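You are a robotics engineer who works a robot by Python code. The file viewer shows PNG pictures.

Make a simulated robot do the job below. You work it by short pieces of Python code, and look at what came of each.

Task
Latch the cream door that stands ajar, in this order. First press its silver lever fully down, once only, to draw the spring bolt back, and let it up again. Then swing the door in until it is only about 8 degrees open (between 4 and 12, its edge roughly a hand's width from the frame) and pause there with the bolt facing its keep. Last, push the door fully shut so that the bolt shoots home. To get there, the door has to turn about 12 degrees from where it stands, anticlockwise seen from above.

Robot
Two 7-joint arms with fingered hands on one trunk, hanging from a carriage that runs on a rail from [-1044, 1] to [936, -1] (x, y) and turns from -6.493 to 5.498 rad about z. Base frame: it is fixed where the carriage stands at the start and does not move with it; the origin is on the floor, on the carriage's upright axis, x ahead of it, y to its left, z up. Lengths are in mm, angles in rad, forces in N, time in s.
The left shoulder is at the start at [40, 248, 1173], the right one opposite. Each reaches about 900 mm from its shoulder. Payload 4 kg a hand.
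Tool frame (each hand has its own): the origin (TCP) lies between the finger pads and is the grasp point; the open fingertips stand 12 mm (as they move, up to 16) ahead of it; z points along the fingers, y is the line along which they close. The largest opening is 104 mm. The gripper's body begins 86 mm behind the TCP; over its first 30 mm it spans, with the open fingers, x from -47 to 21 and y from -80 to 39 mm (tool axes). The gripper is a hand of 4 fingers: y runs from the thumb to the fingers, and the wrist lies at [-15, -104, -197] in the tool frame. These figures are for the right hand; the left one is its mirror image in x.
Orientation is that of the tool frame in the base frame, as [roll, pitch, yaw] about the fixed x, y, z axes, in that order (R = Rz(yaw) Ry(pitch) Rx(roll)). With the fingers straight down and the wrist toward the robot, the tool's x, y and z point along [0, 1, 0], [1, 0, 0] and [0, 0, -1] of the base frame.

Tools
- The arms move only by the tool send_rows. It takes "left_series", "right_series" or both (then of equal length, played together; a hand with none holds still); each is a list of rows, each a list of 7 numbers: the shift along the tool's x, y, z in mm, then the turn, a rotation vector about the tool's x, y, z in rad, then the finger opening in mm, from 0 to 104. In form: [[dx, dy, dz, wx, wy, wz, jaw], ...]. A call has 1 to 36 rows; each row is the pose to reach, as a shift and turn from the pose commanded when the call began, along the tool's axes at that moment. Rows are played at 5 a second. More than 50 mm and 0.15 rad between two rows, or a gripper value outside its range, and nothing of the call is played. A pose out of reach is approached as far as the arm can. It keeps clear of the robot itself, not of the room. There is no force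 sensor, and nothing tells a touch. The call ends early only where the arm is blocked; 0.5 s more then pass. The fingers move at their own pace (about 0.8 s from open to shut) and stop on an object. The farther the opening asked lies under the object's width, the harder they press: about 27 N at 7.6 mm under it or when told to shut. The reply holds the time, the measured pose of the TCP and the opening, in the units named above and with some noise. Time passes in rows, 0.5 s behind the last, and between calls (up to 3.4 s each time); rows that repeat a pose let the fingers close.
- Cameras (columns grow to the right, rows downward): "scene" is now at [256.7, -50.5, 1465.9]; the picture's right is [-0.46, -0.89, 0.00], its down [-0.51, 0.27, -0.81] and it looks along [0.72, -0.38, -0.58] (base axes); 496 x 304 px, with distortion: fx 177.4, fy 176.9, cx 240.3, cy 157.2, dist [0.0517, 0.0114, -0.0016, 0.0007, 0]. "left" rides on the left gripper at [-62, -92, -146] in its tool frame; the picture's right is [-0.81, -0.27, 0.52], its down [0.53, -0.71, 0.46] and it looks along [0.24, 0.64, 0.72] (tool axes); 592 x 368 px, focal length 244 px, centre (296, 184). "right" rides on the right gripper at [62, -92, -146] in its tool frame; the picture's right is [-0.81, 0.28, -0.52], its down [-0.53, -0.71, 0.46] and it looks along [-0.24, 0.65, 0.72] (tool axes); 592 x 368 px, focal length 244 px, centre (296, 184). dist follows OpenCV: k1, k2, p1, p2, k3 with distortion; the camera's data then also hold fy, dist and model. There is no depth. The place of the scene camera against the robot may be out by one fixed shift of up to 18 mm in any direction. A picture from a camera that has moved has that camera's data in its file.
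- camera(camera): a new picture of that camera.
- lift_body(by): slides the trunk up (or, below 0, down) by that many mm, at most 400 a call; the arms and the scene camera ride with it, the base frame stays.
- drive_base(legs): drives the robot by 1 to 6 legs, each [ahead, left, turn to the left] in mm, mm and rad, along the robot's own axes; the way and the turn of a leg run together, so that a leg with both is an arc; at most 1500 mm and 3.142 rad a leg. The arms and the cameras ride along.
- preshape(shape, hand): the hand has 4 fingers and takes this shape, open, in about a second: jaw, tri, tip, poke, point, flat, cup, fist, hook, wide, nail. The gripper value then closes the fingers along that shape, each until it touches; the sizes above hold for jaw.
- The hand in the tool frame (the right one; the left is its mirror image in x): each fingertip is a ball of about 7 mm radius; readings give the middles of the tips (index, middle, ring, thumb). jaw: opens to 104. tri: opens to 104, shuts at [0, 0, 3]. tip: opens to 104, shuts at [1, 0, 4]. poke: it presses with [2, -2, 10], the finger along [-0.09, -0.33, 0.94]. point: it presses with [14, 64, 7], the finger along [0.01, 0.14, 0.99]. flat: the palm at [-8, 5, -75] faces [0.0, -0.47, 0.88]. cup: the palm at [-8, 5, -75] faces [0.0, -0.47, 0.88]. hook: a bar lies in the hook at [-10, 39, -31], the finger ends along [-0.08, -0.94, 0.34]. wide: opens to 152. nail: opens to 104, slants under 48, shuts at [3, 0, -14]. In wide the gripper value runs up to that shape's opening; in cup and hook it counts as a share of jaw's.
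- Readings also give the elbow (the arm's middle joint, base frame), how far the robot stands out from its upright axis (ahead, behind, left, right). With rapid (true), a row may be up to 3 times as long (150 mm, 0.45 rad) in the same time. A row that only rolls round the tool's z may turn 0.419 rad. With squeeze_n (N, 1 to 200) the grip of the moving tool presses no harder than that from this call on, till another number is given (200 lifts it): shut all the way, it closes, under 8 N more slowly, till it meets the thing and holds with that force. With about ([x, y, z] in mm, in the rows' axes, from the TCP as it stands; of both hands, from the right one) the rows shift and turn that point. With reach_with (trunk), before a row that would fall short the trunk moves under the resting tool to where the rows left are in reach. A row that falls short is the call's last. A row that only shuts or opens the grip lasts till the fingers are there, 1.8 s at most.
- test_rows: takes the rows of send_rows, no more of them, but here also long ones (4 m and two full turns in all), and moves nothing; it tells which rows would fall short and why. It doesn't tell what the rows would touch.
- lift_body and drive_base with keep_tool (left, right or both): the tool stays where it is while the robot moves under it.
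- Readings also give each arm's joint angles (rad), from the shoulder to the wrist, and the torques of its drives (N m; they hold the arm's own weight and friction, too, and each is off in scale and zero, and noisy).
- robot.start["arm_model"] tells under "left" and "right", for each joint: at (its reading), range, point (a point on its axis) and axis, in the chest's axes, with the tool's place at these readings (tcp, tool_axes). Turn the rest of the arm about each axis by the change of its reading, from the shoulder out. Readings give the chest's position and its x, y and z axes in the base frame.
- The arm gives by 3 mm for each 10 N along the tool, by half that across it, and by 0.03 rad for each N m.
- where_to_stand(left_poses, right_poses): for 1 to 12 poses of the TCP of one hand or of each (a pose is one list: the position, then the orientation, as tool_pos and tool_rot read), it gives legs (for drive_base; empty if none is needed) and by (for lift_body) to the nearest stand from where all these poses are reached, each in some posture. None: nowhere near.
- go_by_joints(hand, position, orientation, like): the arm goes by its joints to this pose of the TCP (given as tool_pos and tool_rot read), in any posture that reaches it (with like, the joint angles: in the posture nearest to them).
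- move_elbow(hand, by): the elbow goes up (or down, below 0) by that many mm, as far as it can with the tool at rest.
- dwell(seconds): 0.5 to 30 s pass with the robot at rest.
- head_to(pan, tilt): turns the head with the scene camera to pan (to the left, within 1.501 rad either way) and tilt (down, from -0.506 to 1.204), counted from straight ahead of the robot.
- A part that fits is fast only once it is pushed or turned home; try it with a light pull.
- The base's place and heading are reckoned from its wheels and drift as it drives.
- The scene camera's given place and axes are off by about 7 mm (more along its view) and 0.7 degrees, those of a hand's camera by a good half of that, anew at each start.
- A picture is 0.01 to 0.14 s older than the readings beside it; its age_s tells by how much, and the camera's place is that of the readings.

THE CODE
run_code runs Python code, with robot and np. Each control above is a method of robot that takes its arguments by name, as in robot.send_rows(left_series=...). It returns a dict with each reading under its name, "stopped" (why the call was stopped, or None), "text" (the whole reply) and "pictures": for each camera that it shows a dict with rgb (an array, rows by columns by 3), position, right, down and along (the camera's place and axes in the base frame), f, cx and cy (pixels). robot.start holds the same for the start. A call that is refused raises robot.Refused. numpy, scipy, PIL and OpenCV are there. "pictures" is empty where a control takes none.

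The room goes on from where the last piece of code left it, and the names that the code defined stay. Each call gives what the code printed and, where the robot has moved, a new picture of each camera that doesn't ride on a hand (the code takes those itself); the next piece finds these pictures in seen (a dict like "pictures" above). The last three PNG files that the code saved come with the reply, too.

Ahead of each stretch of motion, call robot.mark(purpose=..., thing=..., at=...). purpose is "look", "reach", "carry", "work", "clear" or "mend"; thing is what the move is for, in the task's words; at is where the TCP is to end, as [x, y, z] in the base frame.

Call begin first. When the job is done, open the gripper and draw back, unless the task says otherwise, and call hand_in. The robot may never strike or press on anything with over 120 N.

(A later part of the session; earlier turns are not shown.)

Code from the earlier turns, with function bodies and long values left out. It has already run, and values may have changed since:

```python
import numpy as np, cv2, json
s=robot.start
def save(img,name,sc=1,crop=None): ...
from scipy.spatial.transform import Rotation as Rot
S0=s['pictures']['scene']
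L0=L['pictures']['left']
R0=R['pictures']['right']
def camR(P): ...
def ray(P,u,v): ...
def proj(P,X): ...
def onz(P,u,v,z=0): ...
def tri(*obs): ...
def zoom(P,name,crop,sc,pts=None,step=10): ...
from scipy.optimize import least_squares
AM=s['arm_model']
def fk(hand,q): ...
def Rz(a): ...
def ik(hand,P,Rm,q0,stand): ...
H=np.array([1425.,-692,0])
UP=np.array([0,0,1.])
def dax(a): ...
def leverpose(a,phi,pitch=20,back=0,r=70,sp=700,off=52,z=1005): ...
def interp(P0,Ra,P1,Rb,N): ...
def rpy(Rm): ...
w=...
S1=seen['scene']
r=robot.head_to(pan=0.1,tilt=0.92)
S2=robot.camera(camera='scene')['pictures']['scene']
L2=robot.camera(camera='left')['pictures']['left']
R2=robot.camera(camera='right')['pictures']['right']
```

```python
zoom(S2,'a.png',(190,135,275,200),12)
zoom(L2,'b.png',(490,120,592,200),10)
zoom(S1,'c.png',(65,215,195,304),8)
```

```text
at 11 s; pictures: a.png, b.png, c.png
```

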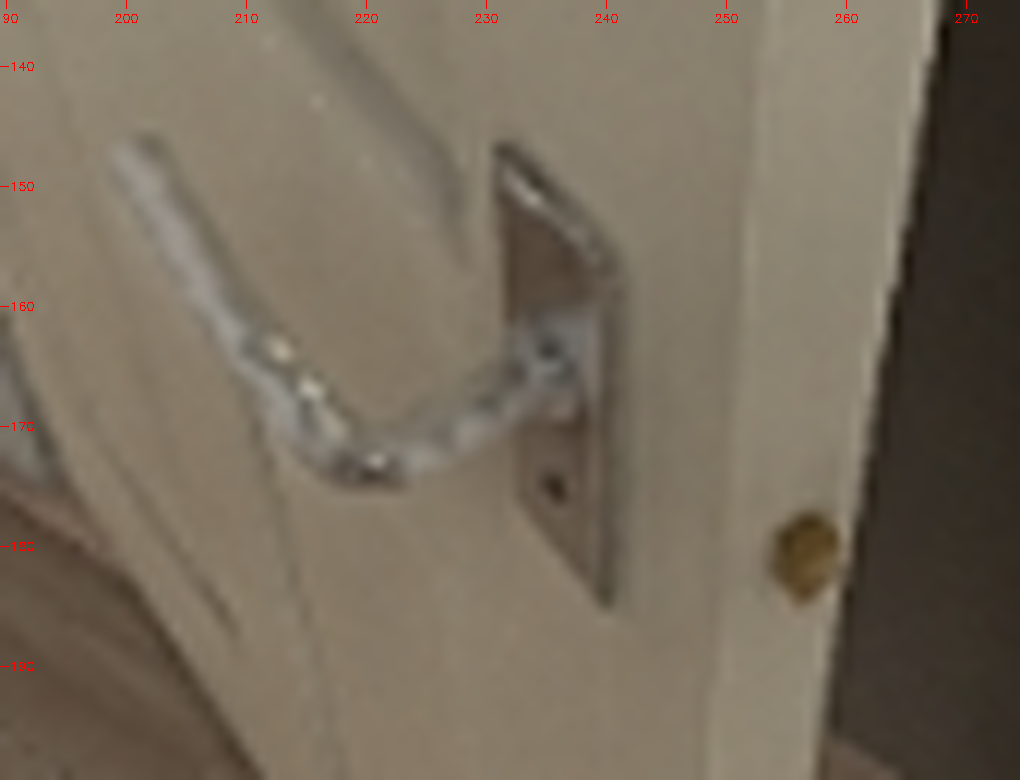

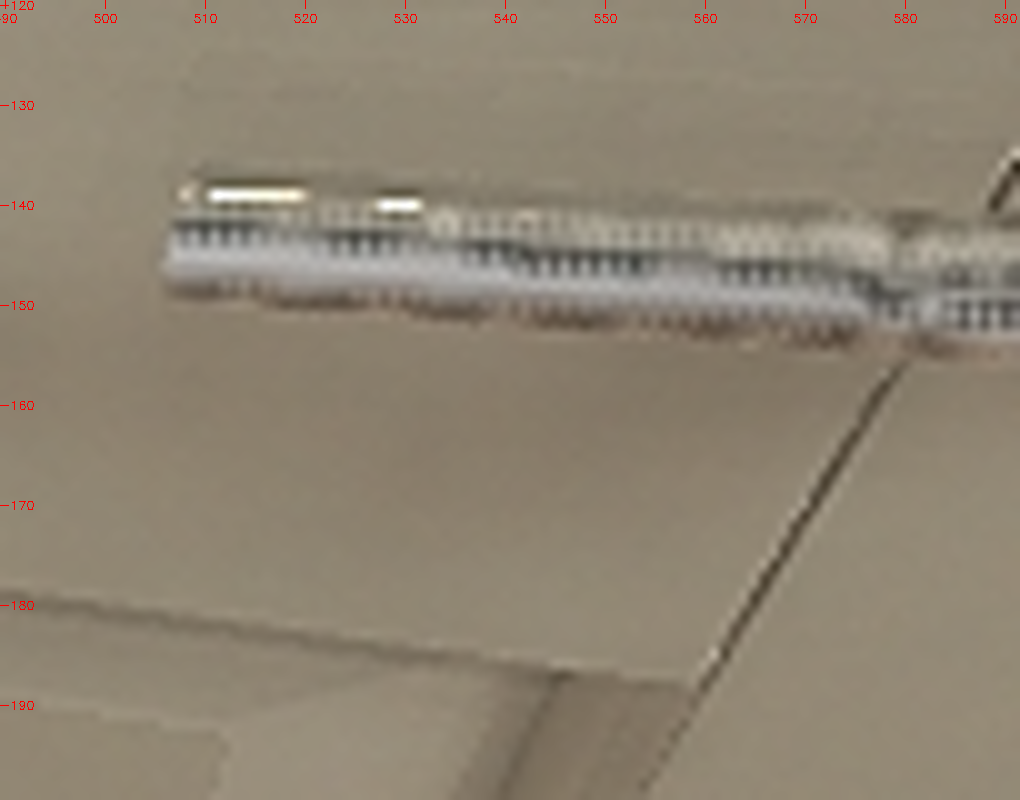

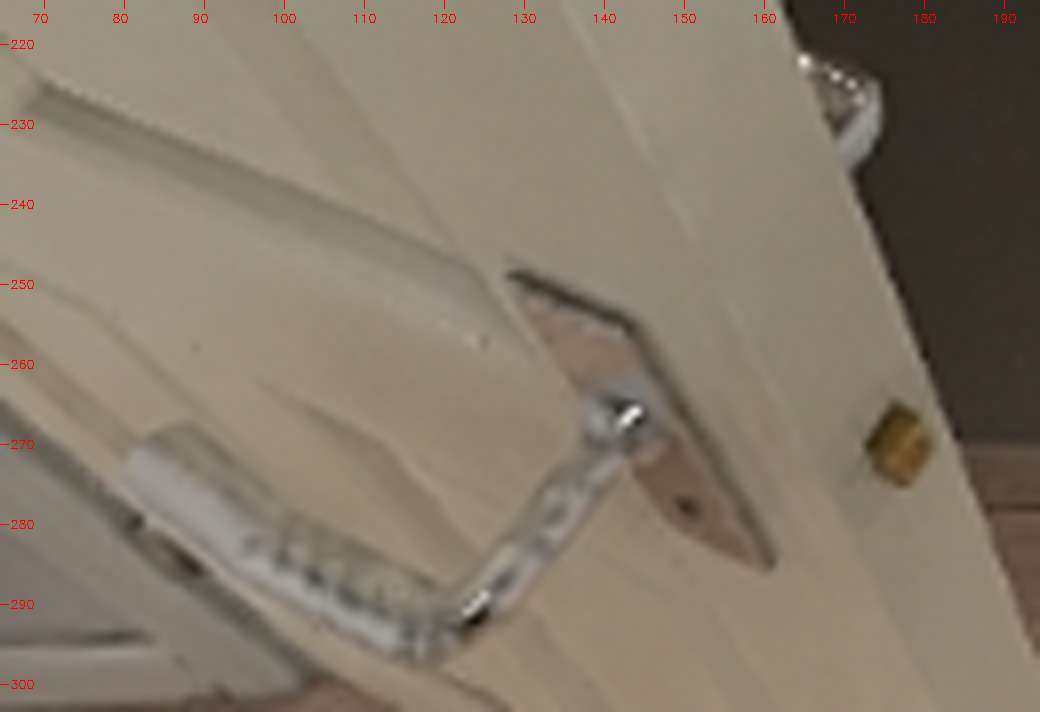

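```python
np.set_printoptions(precision=1)
print('tip',tri((S2,200.8,147),(L2,507.5,142.5)),tri((S2,200.8,147),(L2,507.5,142.5),(S1,84.5,270),(S0,250.7,143)))
print('elbow',tri((S2,219.5,172.7),(R2,266.3,120.5)),tri((S2,219.5,172.7),(R2,266.3,120.5),(S1,119,293.5),(S0,255,156.2)))
print('base',tri((S2,235.7,164.5),(S1,142.5,266),(S0,267,155.3)))
print('bolt',tri((S2,256.6,180.7),(R2,265.5,163.5)),tri((S2,256.6,180.7),(R2,265.5,163.5),(S1,176.8,270),(S0,276.3,168.3)))
print('plate top L',tri((S2,231,147),(S1,128,249),(S0,267,141.5)))
print('plate top R',tri((S2,240.5,156.5),(S1,143.5,255.5),(S0,269.7,146.5)))
print('plate bot R',tri((S2,240.3,185),(S1,160.8,285.5),(S0,266.7,174)))
print('foot',tri((S2,737/3-.33,756/3-.33),(L2,1085/2,577/2),(R2,359/2,526/2)))
print('foot',onz(S2,737/3-.33,756/3-.33,8),onz(L2,1085/2,577/2,8),onz(R2,359/2,526/2,8))
print('hinge foot',onz(L2,712/2,453/2,8))
print('hinge mid',tri((S2,430/3,152/3),(L2,438/2,191/2)))
print('casing',onz(S2,809/3,678/3),onz(S2,826/3,692/3),onz(S2,1160/3,911/3),onz(S2,480/3,470/3))
print('panel corner',tri((S2,590/3,345/3),(L2,785/2,226/2)))
```

```text
tip (array([ 886. , -435.9, 1031.2]), [4.5, 4.5]) (array([ 885.5, -434.8, 1027.6]), [2.3, 7.3, 5.0, 2.0])
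elbow (array([ 795.5, -406.1, 1001.6]), [1.3, 1.3]) (array([ 793.6, -402. , 1008.8]), [2.2, 6.0, 9.0, 6.2])
base (array([ 761.1, -438.9, 1029.2]), [0.7, 4.9, 4.5])
bolt (array([ 697.9, -454.2,  983.1]), [0.9, 0.9]) (array([ 696.8, -449.8,  991. ]), [1.3, 5.8, 6.9, 6.1])
plate top L (array([ 778.6, -445.6, 1086.6]), [0.7, 3.5, 3.8])
plate top R (array([ 740.5, -433. , 1086.8]), [1.2, 3.8, 3.3])
plate bot R (array([ 740.6, -432.9,  940.9]), [0.8, 4.0, 4.0])
foot (array([ 693.4, -439.1,   -9.5]), [7.0, 5.5, 2.5])
foot [ 696.1 -430.7    8. ] [ 694.7 -441.7    8. ] [ 686.5 -439.2    8. ]
hinge foot [1435.5 -703.1    8. ]
hinge mid (array([1398.3, -660. , 1097.5]), [5.9, 5.9])
casing [ 639.5 -687.4    0. ] [ 587.5 -682.1    0. ] [-130.9 -705.4    0. ] [1883.1 -653.     0. ]
panel corner (array([1015.6, -548.4, 1011.6]), [1.0, 1.0])
at 11 s; pictures: none, as the robot has not moved
```

```python
def pose(r,h='left'): return np.array(r[h+'_tool_pos'],float),Rot.from_euler('xyz',r[h+'_tool_rot']).as_matrix()
cmd=pose(r)
def mkrows(poses,jaws,c=None):
    P0,Ra=c or cmd
    if np.isscalar(jaws): jaws=[jaws]*len(poses)
    return [list(map(float,np.r_[Ra.T@(P-P0),Rot.from_matrix(Ra.T@Rm).as_rotvec(),j])) for (P,Rm),j in zip(poses,jaws)]
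def ease(N,a=0.3):
    v=np.minimum(1,np.minimum((np.arange(N)+.7),(N-np.arange(N)-.3))/(a*N));return np.cumsum(v)/v.sum()
def line(A,B,N):
    w=Rot.from_matrix(A[1].T@B[1]).as_rotvec()
    return [(A[0]+(B[0]-A[0])*k,A[1]@Rot.from_rotvec(w*k).as_matrix()) for k in ease(N)]
def brief(r,h='left'):
    P,Rm=pose(r,h)
    print('t',r['t'],'stopped',r['stopped'],'pos',P,'err(tool)',cmd[1].T@(P-cmd[0]),'err(base)',P-cmd[0],'roterr mrad',1000*Rot.from_matrix(cmd[1].T@Rm).as_rotvec(),'grip',r[h+'_grip_width'])
    print(' q',r[h+'_joint angles'],'tau',r[h+'_joint torques'],'tips',r[h+'_fingertips'],'chest',r['chest position'])
log=[]
def go(poses,jaws,**k):
    global cmd,r
    r=robot.send_rows(left_series=mkrows(poses,jaws),**k);cmd=poses[-1];log.append((cmd,r));brief(r);return r
def pics(cams=('scene','left','right')): return [robot.camera(camera=c)['pictures'][c] for c in cams]
Rg=leverpose(20,0)[1]
G=np.array([850,-424,1022.])
pre=(G-110*Rg[:,2],Rg)
ps=line(cmd,pre,16)
print(pre[0],np.linalg.norm(Rot.from_matrix(cmd[1].T@Rg).as_rotvec()))
print(robot.test_rows(left_series=mkrows(ps,np.linspace(104,64,16)))['text'])
full=ps+[leverpose(20,0,z=1022),leverpose(20,45,z=1022),leverpose(20,0,z=1022),leverpose(8,0,z=1022),leverpose(-1,0,z=1022)]
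print(robot.test_rows(left_series=mkrows(full,64))['text'])
q=np.array(r['left_joint angles']);np.set_printoptions(precision=2)
for a,b in full:
    q,e,pts=ik('left',a,b,q,(460,-1.058,1173));print(q,round(e,1),pts[3].round())
np.set_printoptions(precision=1)
```

```text
[ 885.4 -326.9 1059.6] 1.4605684239235872
every row is in reach
left fingertips at the last pose, as now bent (base frame): [[871.0, -345.0, 1113.0], [887.0, -352.0, 1114.0], [904.0, -355.0, 1116.0], [891.0, -309.0, 1004.0]]
every row is in reach
left fingertips at the last pose, as now bent (base frame): [[788.0, -673.0, 1075.0], [805.0, -674.0, 1076.0], [822.0, -670.0, 1078.0], [793.0, -632.0, 966.0]]
[ 1.53  1.19 -0.91  1.81  1.34 -1.62  0.53] 0.0 [1021.  104. 1185.]
[ 1.5   1.22 -0.9   1.85  1.35 -1.56  0.53] 0.0 [1021.  115. 1182.]
[ 1.46  1.27 -0.89  1.91  1.37 -1.45  0.53] 0.0 [1019.  132. 1179.]
[ 1.4   1.35 -0.89  1.99  1.4  -1.3   0.53] 0.0 [1015.  156. 1177.]
[ 1.34  1.45 -0.9   2.07  1.42 -1.1   0.52] 0.0 [1007.  185. 1177.]
[ 1.29  1.54 -0.94  2.15  1.43 -0.87  0.51] 0.0 [ 997.  211. 1181.]
[ 1.25  1.61 -1.    2.21  1.42 -0.65  0.48] 0.0 [ 988.  232. 1185.]
[ 1.21  1.66 -1.06  2.25  1.4  -0.43  0.45] 0.0 [ 981.  245. 1188.]
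[ 1.17  1.69 -1.13  2.28  1.36 -0.21  0.41] 0.0 [ 977.  252. 1190.]
[ 1.05  1.7  -1.13  2.29  1.32 -0.    0.37] 0.2 [ 977.  252. 1192.]
[ 1.    1.68 -1.18  2.27  1.22  0.19  0.37] 0.0 [ 980.  246. 1186.]
[ 0.95  1.63 -1.23  2.24  1.15  0.36  0.34] 0.0 [ 986.  236. 1177.]
[ 0.92  1.59 -1.26  2.21  1.09  0.49  0.32] 0.0 [ 991.  225. 1166.]
[ 0.9   1.55 -1.28  2.17  1.04  0.57  0.31] 0.0 [ 995.  216. 1157.]
[ 0.89  1.52 -1.29  2.15  1.01  0.63  0.31] 0.0 [ 997.  210. 1151.]
[ 0.88  1.51 -1.3   2.14  1.    0.65  0.3 ] 0.0 [ 998.  207. 1148.]
[ 0.89  1.14 -1.28  1.93  1.05  0.52  0.14] 0.0 [1007.  111. 1077.]
[ 0.73  1.09 -1.27  1.97  1.53  0.53  0.33] 0.0 [ 996.  112. 1048.]
[ 0.91  1.14 -1.3   1.93  1.07  0.52  0.13] 0.0 [1007.  110. 1080.]
[ 0.98  0.74 -1.31  1.73  1.76  0.48 -0.67] 0.2 [ 975.   -7. 1034.]
[ 1.04  0.42 -1.31  1.39  1.96  0.55 -0.92] 0.0 [ 920.  -98. 1025.]
at 11 s; pictures: scene
```

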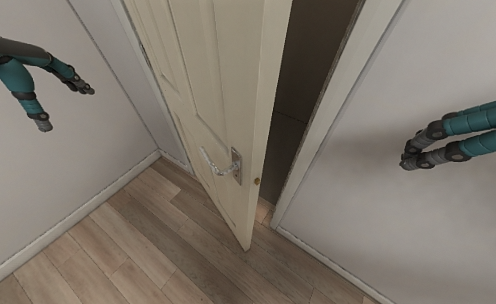

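```python
robot.mark(purpose='reach',thing='silver lever of the cream door',at=G.tolist())
go(ps,np.linspace(102,64,16))
S3,L3,R3=pics();r3=r
save(L3['rgb'],'a.png',2);save(S3['rgb'],'b.png',3)
```

```text
t 15.1 stopped None pos [ 884.1 -324.8 1061.1] err(tool) [-1.9  0.9 -1.9] err(base) [-1.3  2.1  1.5] roterr mrad [ 0.1 -3.4 -0.9] grip 64.3
 q [0.813, 1.518, -1.218, 2.147, 0.99, 0.642, 0.321] tau [7.49, 7.44, 5.87, 0.59, 0.22, 1.19, 0.11] tips [[-6.4, 39.2, 4.7], [10.8, 39.4, 4.1], [27.2, 40.5, -0.2], [-0.5, -40.3, 2.9]] chest [458.2, -2.4, 1170.0]
at 15 s; pictures: scene, a.png, b.png
```

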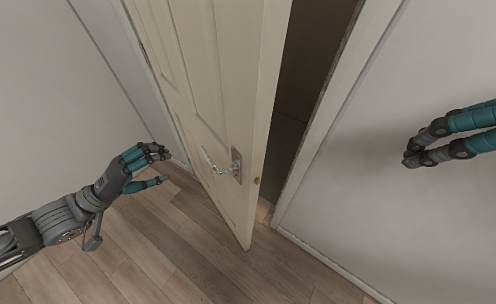

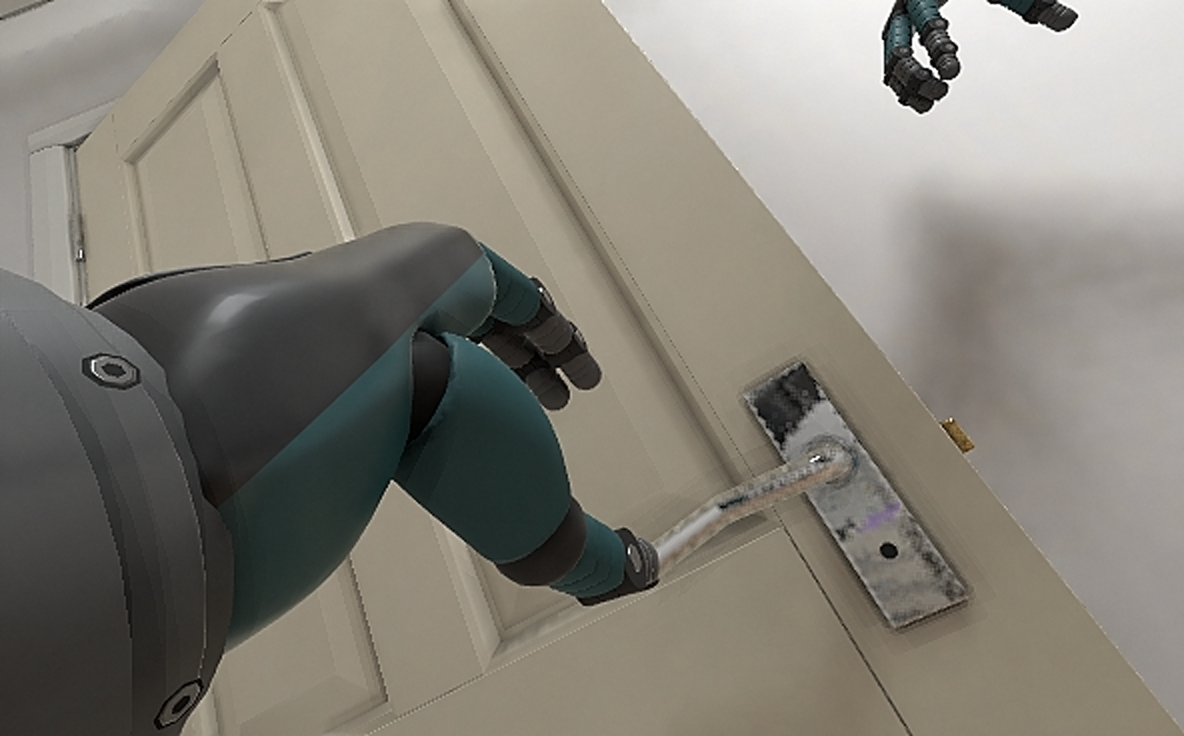

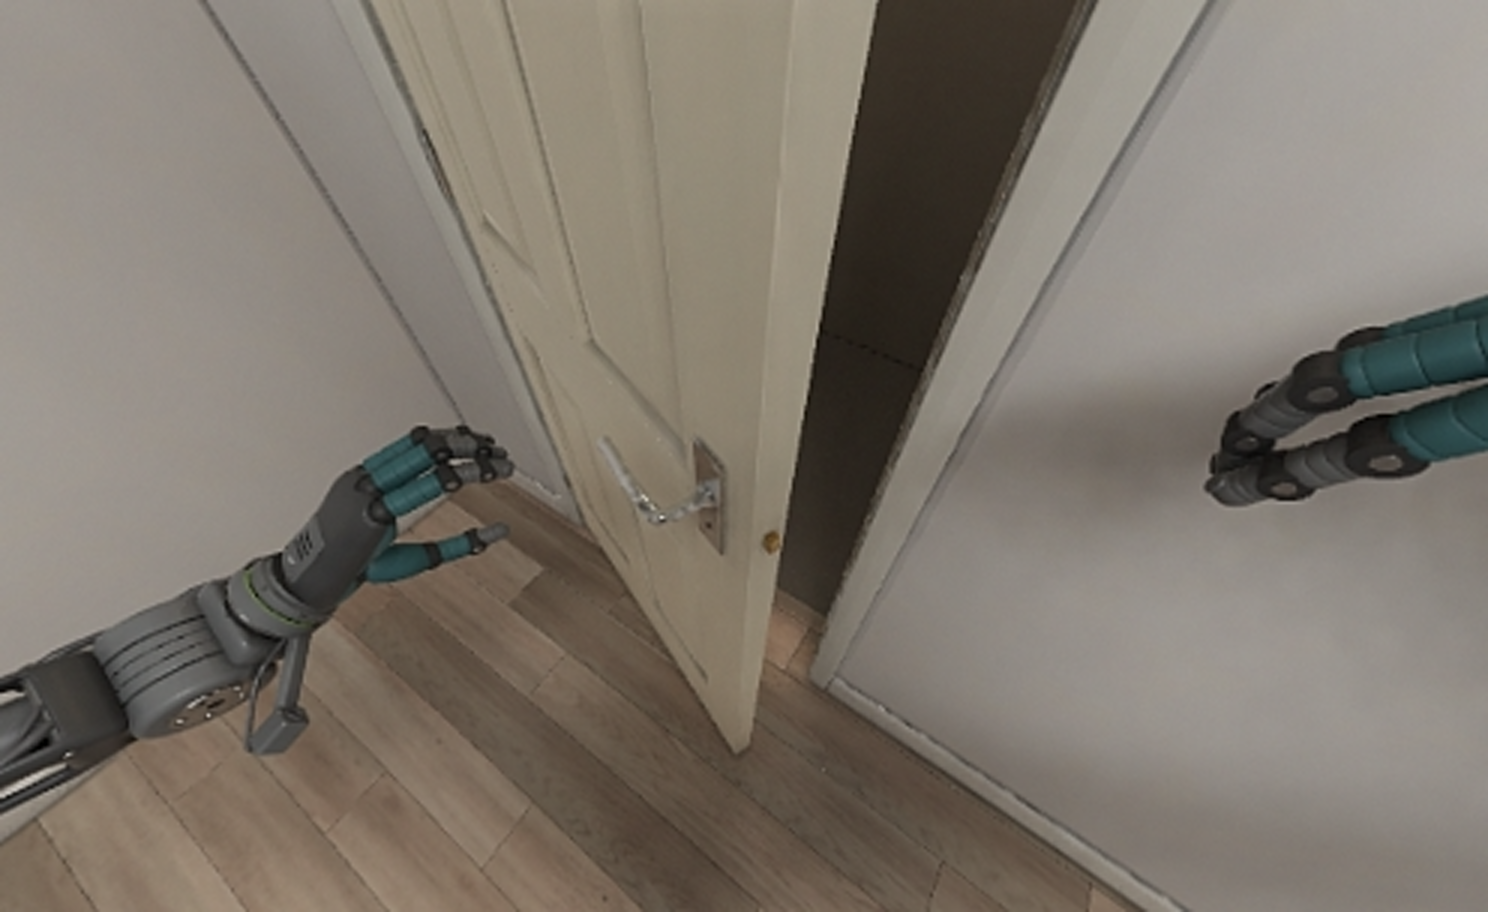

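```python
zoom(L3,'a.png',(315,170,500,325),7)
zoom(S3,'b.png',(135,130,275,200),10)
zoom(R3,'c.png',(245,95,335,190),10)
print({k:v for k,v in L3.items() if k!='rgb'})
print(r3['text'])
```

```text
{'position': array([ 885.1, -145.1, 1023.9]), 'right': array([-0.9, -0.1, -0.4]), 'down': array([ 0.4, -0.4, -0.8]), 'along': array([-0.1, -0.9,  0.4]), 'f': 244.4, 'cx': 296.0, 'cy': 184.0, 'age_s': 0.026}
t: 15.1
left_tool_pos: [884.1, -324.8, 1061.1]
left_tool_rot: [1.92, 0.002, -0.352]
left_grip_width: 64.3
left_shape: jaw
left_fingertips: [[-6.4, 39.2, 4.7], [10.8, 39.4, 4.1], [27.2, 40.5, -0.2], [-0.5, -40.3, 2.9]]
left_joint angles: [0.813, 1.518, -1.218, 2.147, 0.99, 0.642, 0.321]
left_joint torques: [7.49, 7.44, 5.87, 0.59, 0.22, 1.19, 0.11]
left_elbow: [995.2, 211.0, 1144.5]
right_tool_pos: [431.8, -462.7, 1239.6]
right_tool_rot: [-3.141, 0.002, 1.562]
right_grip_width: 103.8
right_shape: jaw
right_fingertips: [[6.3, 58.3, 3.3], [-10.6, 59.0, 3.7], [-28.7, 59.0, -0.5], [0.6, -59.5, 2.4]]
right_joint angles: [-0.127, 1.981, 0.717, 1.983, 2.426, -1.271, -0.36]
right_joint torques: [6.39, 8.71, 6.43, -3.46, 0.28, 0.61, 0.05]
right_elbow: [27.7, -333.0, 1312.7]
left joints allow a turn about the tool's z of: [4.189, -1.222]
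trunk travel left (down, up): [-375.0, 388.0]
robot x, y, heading: [460.7, 1.3, -1.058]
stands out: [534.0, 94.0, 640.0, 618.0]
chest position: [458.2, -2.4, 1170.0]
chest axes: [[0.4893, -0.8721, 0.0001], [0.8721, 0.4893, 0.0], [0.0, 0.0001, 1.0]]
head pan, tilt: [0.098, 0.92]
at 15 s; pictures: a.png, b.png, c.png
```

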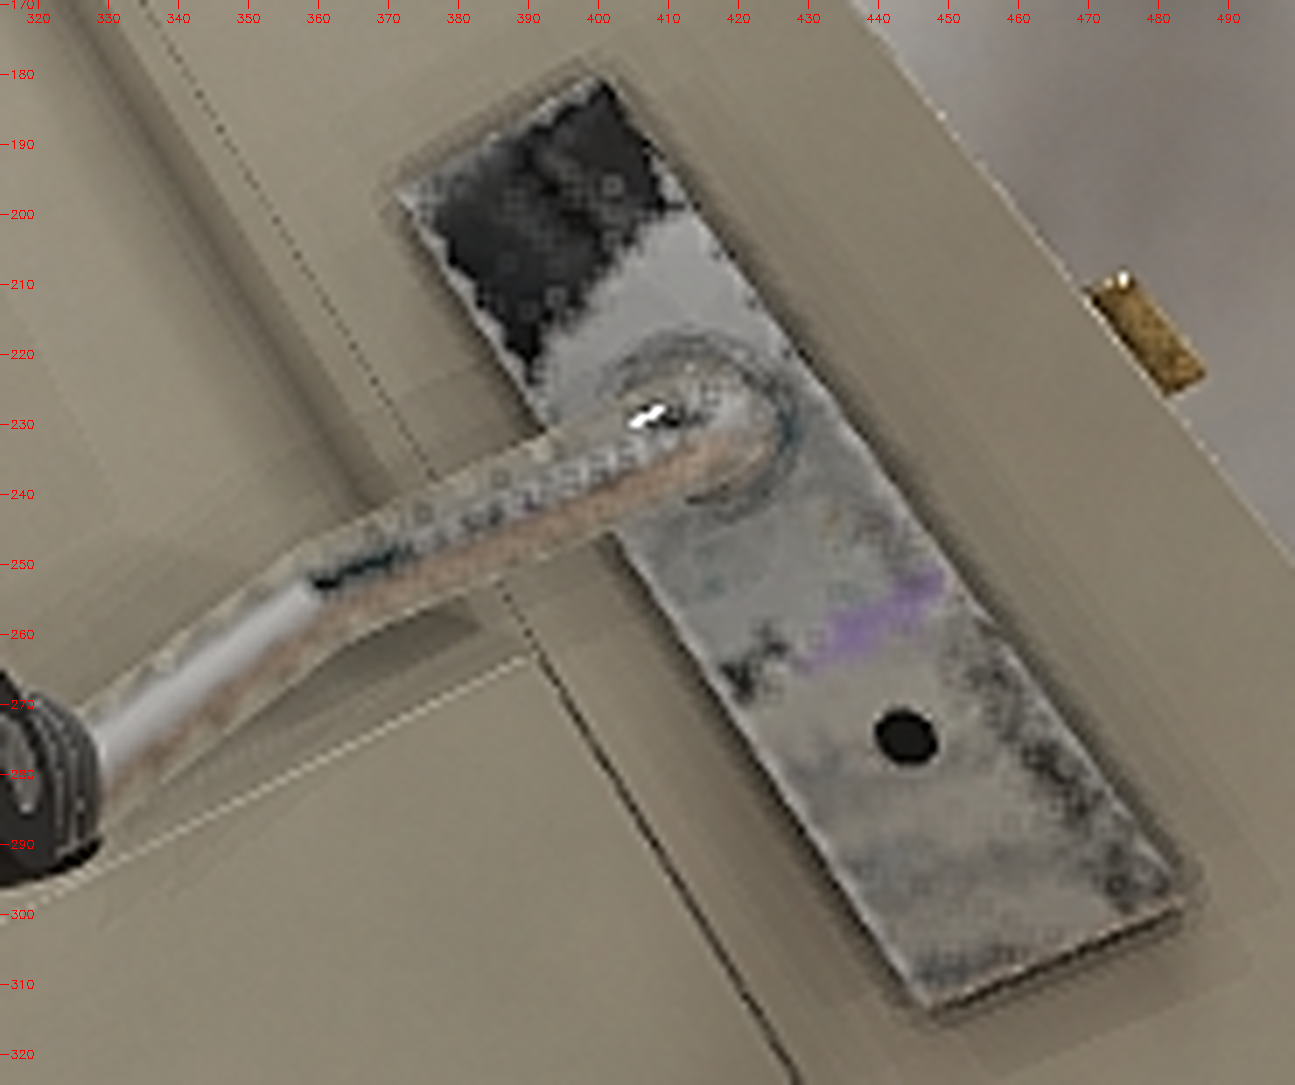

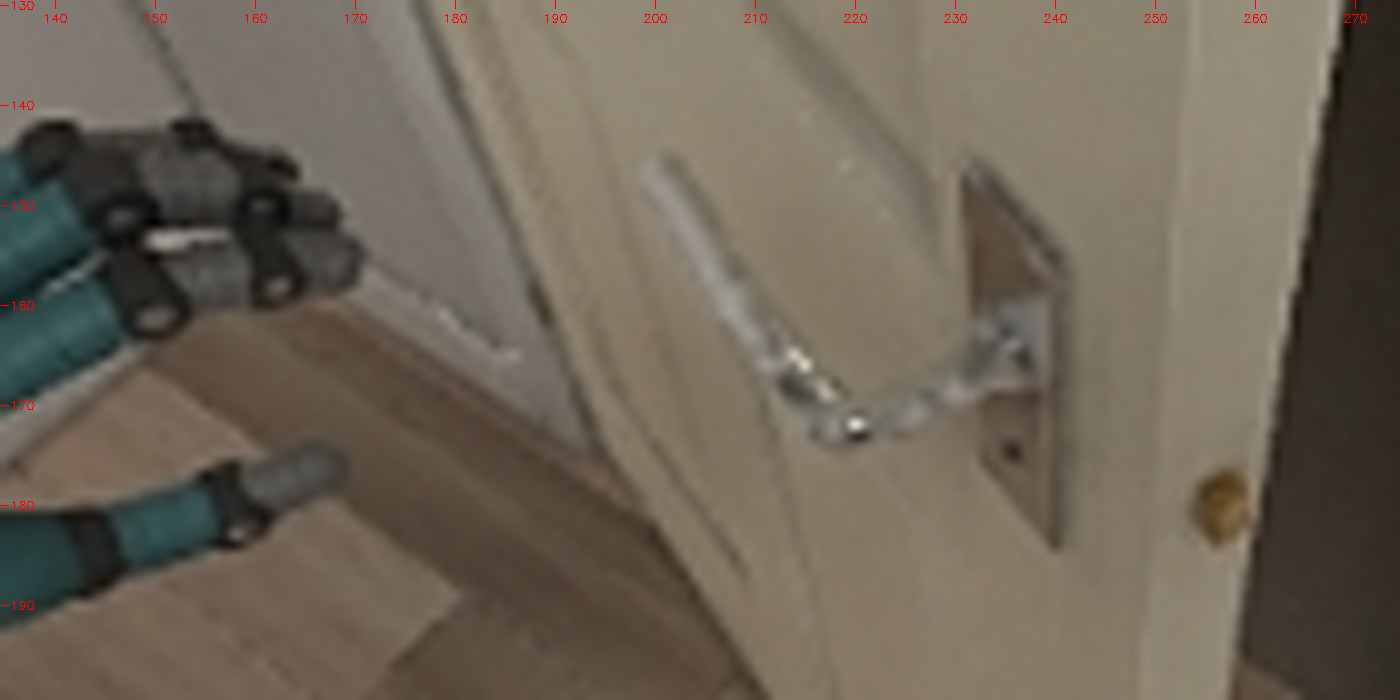

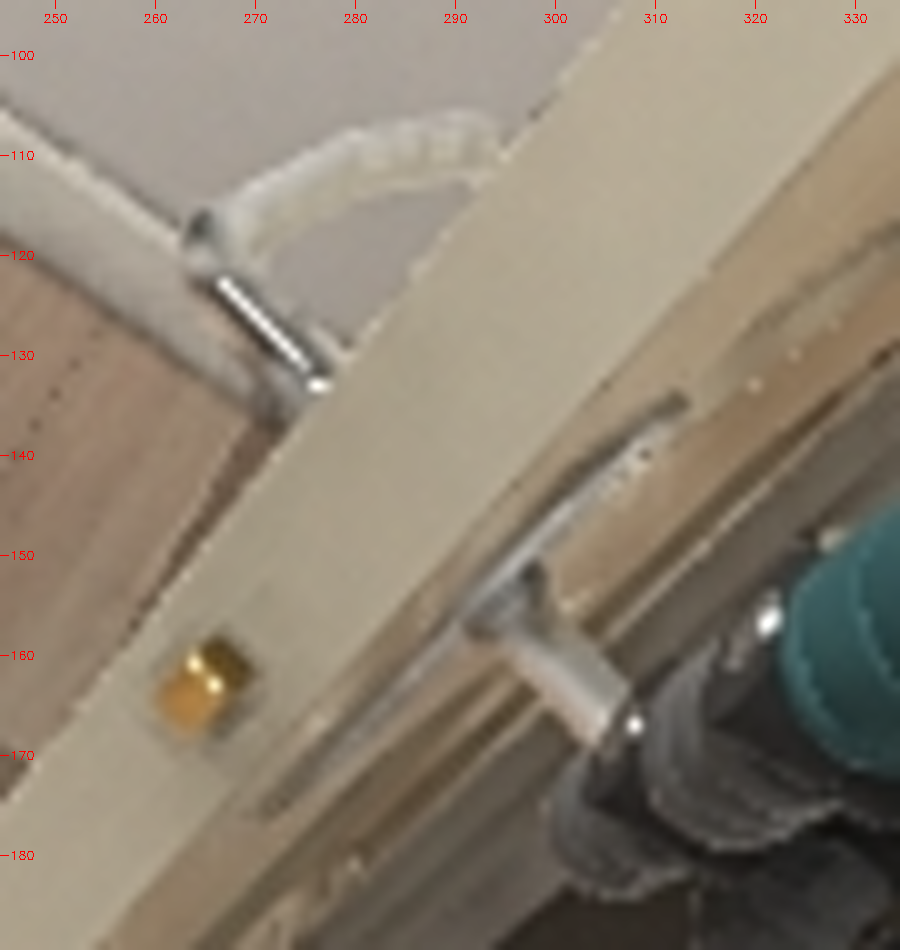

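```python
def tips(r,h):
    P,Rm=pose(r,h);return (Rm@np.array(r[h+'_fingertips']).T).T+P
T3=tips(r3,'left');TR3=tips(r3,'right')
tl2=np.array(s['left_fingertips']);P2=np.array([1048.1,-285.7,1195.3]);Rm2=Rot.from_euler('xyz',[3.14,0,.511]).as_matrix();T2=(Rm2@tl2.T).T+P2
print(proj(L3,T3),proj(L3,TR3),proj(L2,T2),proj(S3,T3),proj(S2,T2),proj(S3,TR3),proj(R3,TR3),sep='\n')
zoom(L3,'a.png',(240,130,340,220),9,proj(L3,T3))
zoom(L2,'b.png',(240,130,380,345),5,proj(L2,T2))
zoom(L3,'c.png',(430,0,550,70),9,proj(L3,TR3))
```

```text
[[293.7 188.3]
 [277.3 198.3]
 [259.3 205.1]
 [318.  281.8]]
[[474.8  38.7]
 [468.8  48.1]
 [461.4  55.5]
 [531.5  13.7]]
[[284.8 172.3]
 [271.8 182.5]
 [254.4 189. ]
 [327.1 311.3]]
[[173.2 154.3]
 [170.2 149.7]
 [165.8 145.6]
 [170.3 174.8]]
[[ 98.2  89.8]
 [ 91.7  89.8]
 [ 83.   87. ]
 [ 58.4 123.9]]
[[408.9 161. ]
 [409.9 152.7]
 [414.4 142.4]
 [575.3 214.3]]
[[306.  174. ]
 [320.7 183.7]
 [338.9 192.1]
 [264.7 316.2]]
at 15 s; pictures: a.png, b.png, c.png
```

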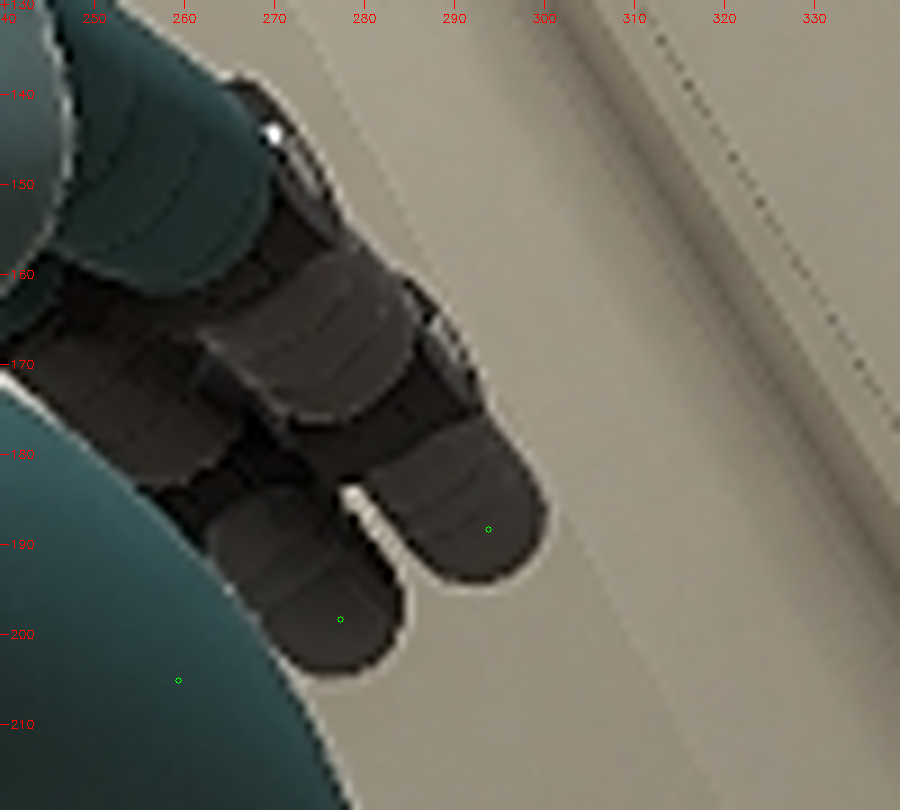

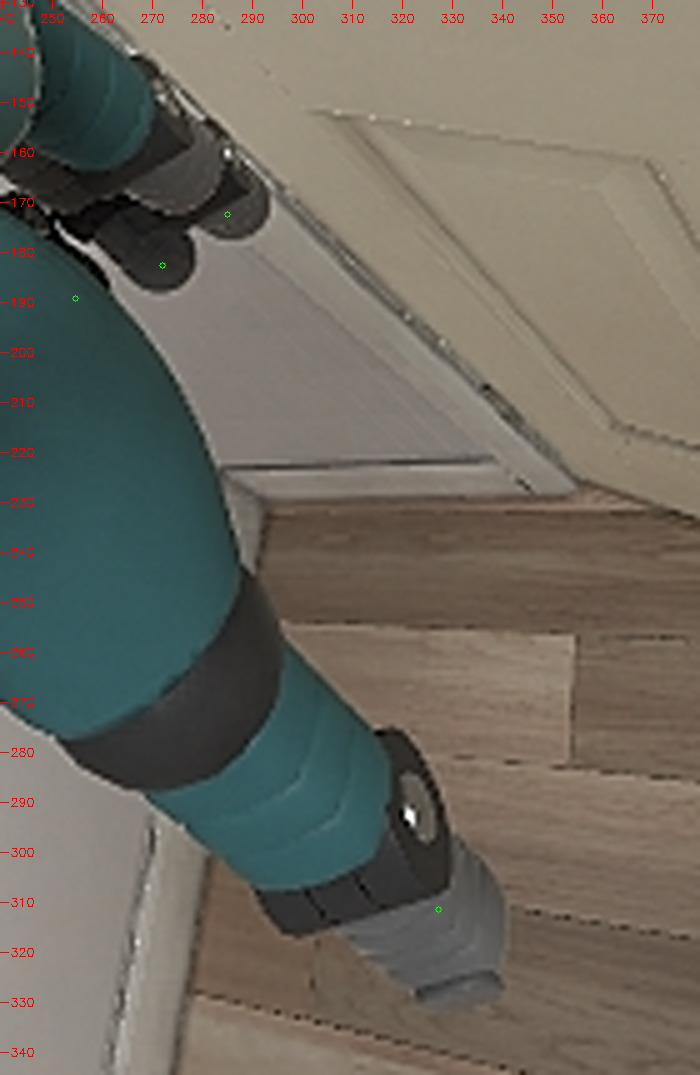

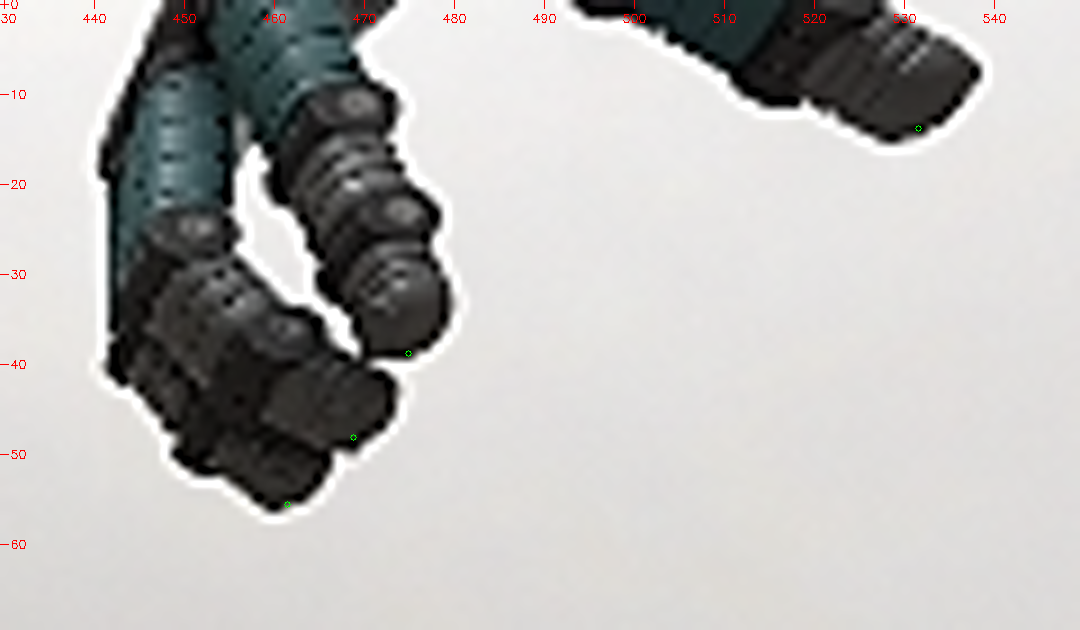

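```python
views={'S0':(S0,'s',0),'S1':(S1,'s',1),'S2':(S2,'s',1),'S3':(S3,'s',1),'L0':(L0,'l',0),'L2':(L2,'l',1),'L3':(L3,'l',1),'R0':(R0,'r',0),'R3':(R3,'r',1)}
obs=[]
def add(v,sig=.7,**k):
    for n,p in k.items(): obs.append((v,n,np.array(p,float),sig))
add('L3',TL=(371.5,197),TR=(400.7,180),BR=(483.5,298.5),BL=(447,313.3),key=(444,274.8),rose=(414.5,230.5),kink=(360,254),bolt=(478,217))
add('L3',2,elb=(415,231))
add('S3',TL=(230.8,146.5),TR=(240,156),BR=(239.7,184.3),key=(235.7,174.6),rose=(235.3,163.8),elb=(219.5,171.5),tip=(200.5,146.3),bolt=(256.6,180.2))
add('S2',foot=(245.5,251.5),TL=(231,147),key=(235.6,175),tip=(200.8,147))
add('S1',TL=(128,249),TR=(143.5,255.5),BR=(160.8,285.5),key=(150.3,277.8),rose=(142.5,266),elb=(119,293.5),tip=(84.5,270),bolt=(176.8,270))
add('S0',TL=(267,141.5),TR=(269.7,146.5),BR=(266.7,174),elb=(255,156.2),tip=(250.7,143),bolt=(276.3,168.3),foot=(258.5,274),hfoot=(243,194))
add('L2',1,tip=(507.5,142.5),kink=(580,147.5),foot=(542.5,288),hfoot=(355.5,226))
add('L0',1,hfoot=(520.5,67.5))
add('R3',1,elb=(266,119.5),bolt=(265,163),foot=(179.3,262.5))
add('R3',2,kink=(281,111))
add('R0',1,elb=(266.3,121.5),bolt=(265,165),foot=(179,263.5))
add('L3',1.5,htop=(38,74))
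known={'l3i':T3[0],'l3m':T3[1],'l3t':T3[3],'r3i':TR3[0],'r3m':TR3[1],'l2i':T2[0],'l2m':T2[1]}
add('L3',1.2,l3i=(292.3,186.5),l3m=(276.4,196.8),r3i=(474.3,33.8),r3m=(468,44.3))
add('L2',1.2,l2i=(286,170),l2m=(271.2,180.6))
add('S3',1,l3i=(167.5,155.5),l3t=(166.3,176.3),r3i=(407.5,162))
add('S2',1.2,l2i=(90.3,91))
add('R3',1.5,r3i=(306.5,177.5))
# wall foot (skirting front) points
wallobs=[('S0',317.5,303),('S0',224.5,171.5),('S0',240,193),('L0',460,43),('L0',509,65),('S2',275,230.3),('S2',386.3,303.3),('S2',159.7,156.3),('L2',293,230),('L2',330,229.3)]
init=dict(ax=760,ay=-440,ang=20,pw=40,zt=1087,zb=940,zk=980,zs=1025,we=50,um=55,wm=50,zm=1030,ut=120,wt=45,ztip=1025,ub=-65,wb=-20,zbo=1000,ue=-60,wf=-5,zf=8,uh=705,ztop=2000,dx=0,dy=0,dth=0,wy=-690,wa=0)
names=list(init)
def unpack(x):
    d=dict(zip(names,x));k=len(names)
    d['cam']={c:x[k+6*i:k+6*i+6] for i,c in enumerate('slr')};d['sh']=x[k+18:k+21];return d
def fix(P,c,d,late=1):
    Q=dict(P);M=camR(P);e=d['cam'][c];pos=np.array(P['position'])+M.T@e[:3]
    M=Rot.from_rotvec(e[3:]/1000).as_matrix()@M
    if c=='s': pos=pos+Rz(-1.058*late)@d['sh']
    if not late:
        Z=Rz(d['dth']/1000);pos=Z@pos+[d['dx'],d['dy'],0];M=M@Z.T
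    Q['position']=pos;Q['right'],Q['down'],Q['along']=M;return Q
def model(d):
    t,n=dax(d['ang']);A=np.array([d['ax'],d['ay'],0]);f=lambda u,w,z:A+u*t+w*n+z*UP;h=d['pw']/2
    return dict(TL=f(h,0,d['zt']),TR=f(-h,0,d['zt']),BL=f(h,0,d['zb']),BR=f(-h,0,d['zb']),key=f(0,0,d['zk']),rose=f(0,3,d['zs']),elb=f(0,d['we'],d['zs']),kink=f(d['um'],d['wm'],d['zm']),tip=f(d['ut'],d['wt'],d['ztip']),bolt=f(d['ub'],d['wb'],d['zbo']),foot=f(d['ue'],d['wf'],d['zf']),hfoot=f(d['uh'],d['wf'],d['zf']),htop=f(d['uh'],d['wf'],d['ztop']),**known)
def res(x,show=False):
    d=unpack(x);M=model(d);V={k:fix(P,c,d,l) for k,(P,c,l) in views.items()};o=[]
    for v,n,p,sg in obs:
        e=proj(V[v],M[n])[0]-p;o+=list(e/sg)
        if show and np.linalg.norm(e)>1.2: print(v,n,e)
    for v,u,w in wallobs:
        X=onz(V[v],u,w);e=X[1]-(d['wy']+d['wa']/1000*(X[0]-1000));o.append(e/7)
        if show: print('wall',v,X,round(e,1))
    for c,(a,b) in dict(s=(5,8),l=(3,5),r=(3,5)).items(): o+=list(d['cam'][c][:3]/a)+list(d['cam'][c][3:]/b)
    o+=list(d['sh']/8)+[d['dx']/8,d['dy']/3,d['dth']/10,(d['zf']-8)/4,(d['wf']+5)/3]
    return np.array(o)
x0=np.r_[list(init.values()),np.zeros(21)]
sol=least_squares(res,x0,loss='soft_l1');D=unpack(sol.x)
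sd=np.sqrt(np.diag(np.linalg.inv(sol.jac.T@sol.jac)))
print({k:(round(float(D[k]),1),round(float(e),1)) for k,e in zip(names,sd)});print(D['cam'],D['sh'],sol.cost,len(sol.fun))
res(sol.x,True);MD=model(D)
for k in MD: print(k,MD[k])
```

```text
{'ax': (760.8, 0.8), 'ay': (-451.2, 1.1), 'ang': (20.0, 0.4), 'pw': (39.8, 0.8), 'zt': (1080.3, 0.9), 'zb': (932.8, 1.2), 'zk': (966.7, 1.1), 'zs': (1022.0, 1.1), 'we': (53.2, 1.1), 'um': (60.1, 1.0), 'wm': (52.9, 1.9), 'zm': (1026.3, 1.1), 'ut': (116.3, 1.3), 'wt': (47.8, 1.3), 'ztip': (1019.2, 1.8), 'ub': (-68.6, 0.8), 'wb': (-22.6, 1.2), 'zbo': (1002.1, 1.1), 'ue': (-65.1, 3.6), 'wf': (-5.9, 2.4), 'zf': (8.8, 4.0), 'uh': (714.3, 8.1), 'ztop': (1990.1, 15.2), 'dx': (-4.4, 2.8), 'dy': (-0.2, 2.5), 'dth': (2.0, 3.3), 'wy': (-687.2, 4.7), 'wa': (8.0, 5.4)}
{'s': array([-0. , -2.7,  6.7,  3.7, -2.3, -8.4]), 'l': array([ 0.2,  0.8,  5.2,  3.5, -2.3, -1.8]), 'r': array([-0.5, -2.3,  0.2, -4.2, -1.8,  0.4])} [ 2.8 -6.9 -0.4] 33.57313885718183 158
L3 elb [ 1.2 -1.5]
S3 elb [-0.4  1.6]
S1 key [ 0.4 -1.8]
S1 elb [ 2.8 -0. ]
S0 foot [0.6 1.5]
L2 foot [-0.5  1.1]
L0 hfoot [-0.1 -1.4]
R3 elb [-1.4  0.1]
R0 bolt [ 1.6 -0.4]
L3 r3i [2.  1.2]
L3 r3m [2.1 0.3]
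L2 l2i [-2.3  0.2]
wall S0 [ 404.  -687.5    0. ] 4.5
wall S0 [1884.1 -682.7    0. ] -2.5
wall S0 [1467.4 -685.6    0. ] -2.1
wall L0 [1867.7 -676.     0. ] 4.3
wall L0 [1486.5 -686.8    0. ] -3.4
wall S2 [ 586.9 -684.8    0. ] 5.8
wall S2 [-129.7 -701.6    0. ] -5.4
wall S2 [1880.5 -667.     0. ] 13.2
wall L2 [1874.2 -684.8    0. ] -4.5
wall L2 [1600.6 -685.3   -0. ] -2.8
TL [ 779.6 -458.  1080.3]
TR [ 742.1 -444.4 1080.3]
BL [ 779.6 -458.   932.8]
BR [ 742.1 -444.4  932.8]
key [ 760.8 -451.2  966.7]
rose [ 761.9 -448.4 1022. ]
elb [ 779.1 -401.2 1022. ]
kink [ 835.5 -422.1 1026.3]
tip [ 886.5 -446.1 1019.2]
bolt [ 688.6 -449.  1002.1]
foot [ 697.7 -434.4    8.8]
hfoot [1429.9 -701.4    8.8]
htop [1429.9 -701.4 1990.1]
l3i [ 872.  -339.4 1096.3]
l3m [ 888.3 -344.8 1096.7]
l3t [ 887.4 -314.2 1022.2]
r3i [ 490.2 -456.9 1236.3]
r3m [ 490.7 -473.8 1235.9]
l2i [1071.9 -339.  1192.7]
l2m [1086.1 -331.4 1190.9]
at 15 s; pictures: none, as the robot has not moved
```

```python
t20,n20=dax(D['ang']);A20=np.array([D['ax'],D['ay'],D['zs']])
cmd=pose(r3)
bar=A20+76*t20+51.5*n20+2.3*UP
Rg=Rz(np.radians(-3))@Rot.from_rotvec(n20*np.radians(5)).as_matrix()@leverpose(D['ang'],0)[1]
grasp=(bar+5*Rg[:,2],Rg)
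print(grasp[0],cmd[1].T@(grasp[0]-cmd[0]))
robot.mark(purpose='reach',thing='silver lever of the cream door',at=grasp[0].tolist())
go(line(cmd,grasp,9),np.linspace(62,44,9))
S4,L4,R4=pics();r4=r
FS=lambda P:fix(P,'s',D);FL=lambda P:fix(P,'l',D);FR=lambda P:fix(P,'r',D)
pp=[MD[k] for k in ('TL','TR','BL','BR','key','elb','kink','tip','bolt')]+[bar]
zoom(L4,'a.png',(200,50,592,368),3,proj(FL(L4),pp),20)
zoom(S4,'b.png',(150,120,290,210),9,proj(FS(S4),pp))
zoom(R4,'c.png',(225,70,335,190),8,proj(FR(R4),pp))
```

```text
[ 847.9 -433.1 1022.6] [  3.5   2.9 120.4]
t 17.3 stopped None pos [ 848.5 -436.2 1021.1] err(tool) [ 1.9 -0.4  2.9] err(base) [ 0.6 -3.1 -1.5] roterr mrad [-0.1  2.5 -1.7] grip 44.3
 q [0.808, 1.1, -1.169, 1.885, 0.897, 0.485, 0.372] tau [12.08, 6.49, 7.1, 2.4, 0.34, 1.06, 0.1] tips [[-6.3, 28.6, 4.0], [11.0, 29.5, 4.1], [27.1, 30.5, -0.5], [0.4, -29.0, 2.9]] chest [458.6, -0.6, 1172.3]
at 17 s; pictures: scene, a.png, b.png, c.png
```

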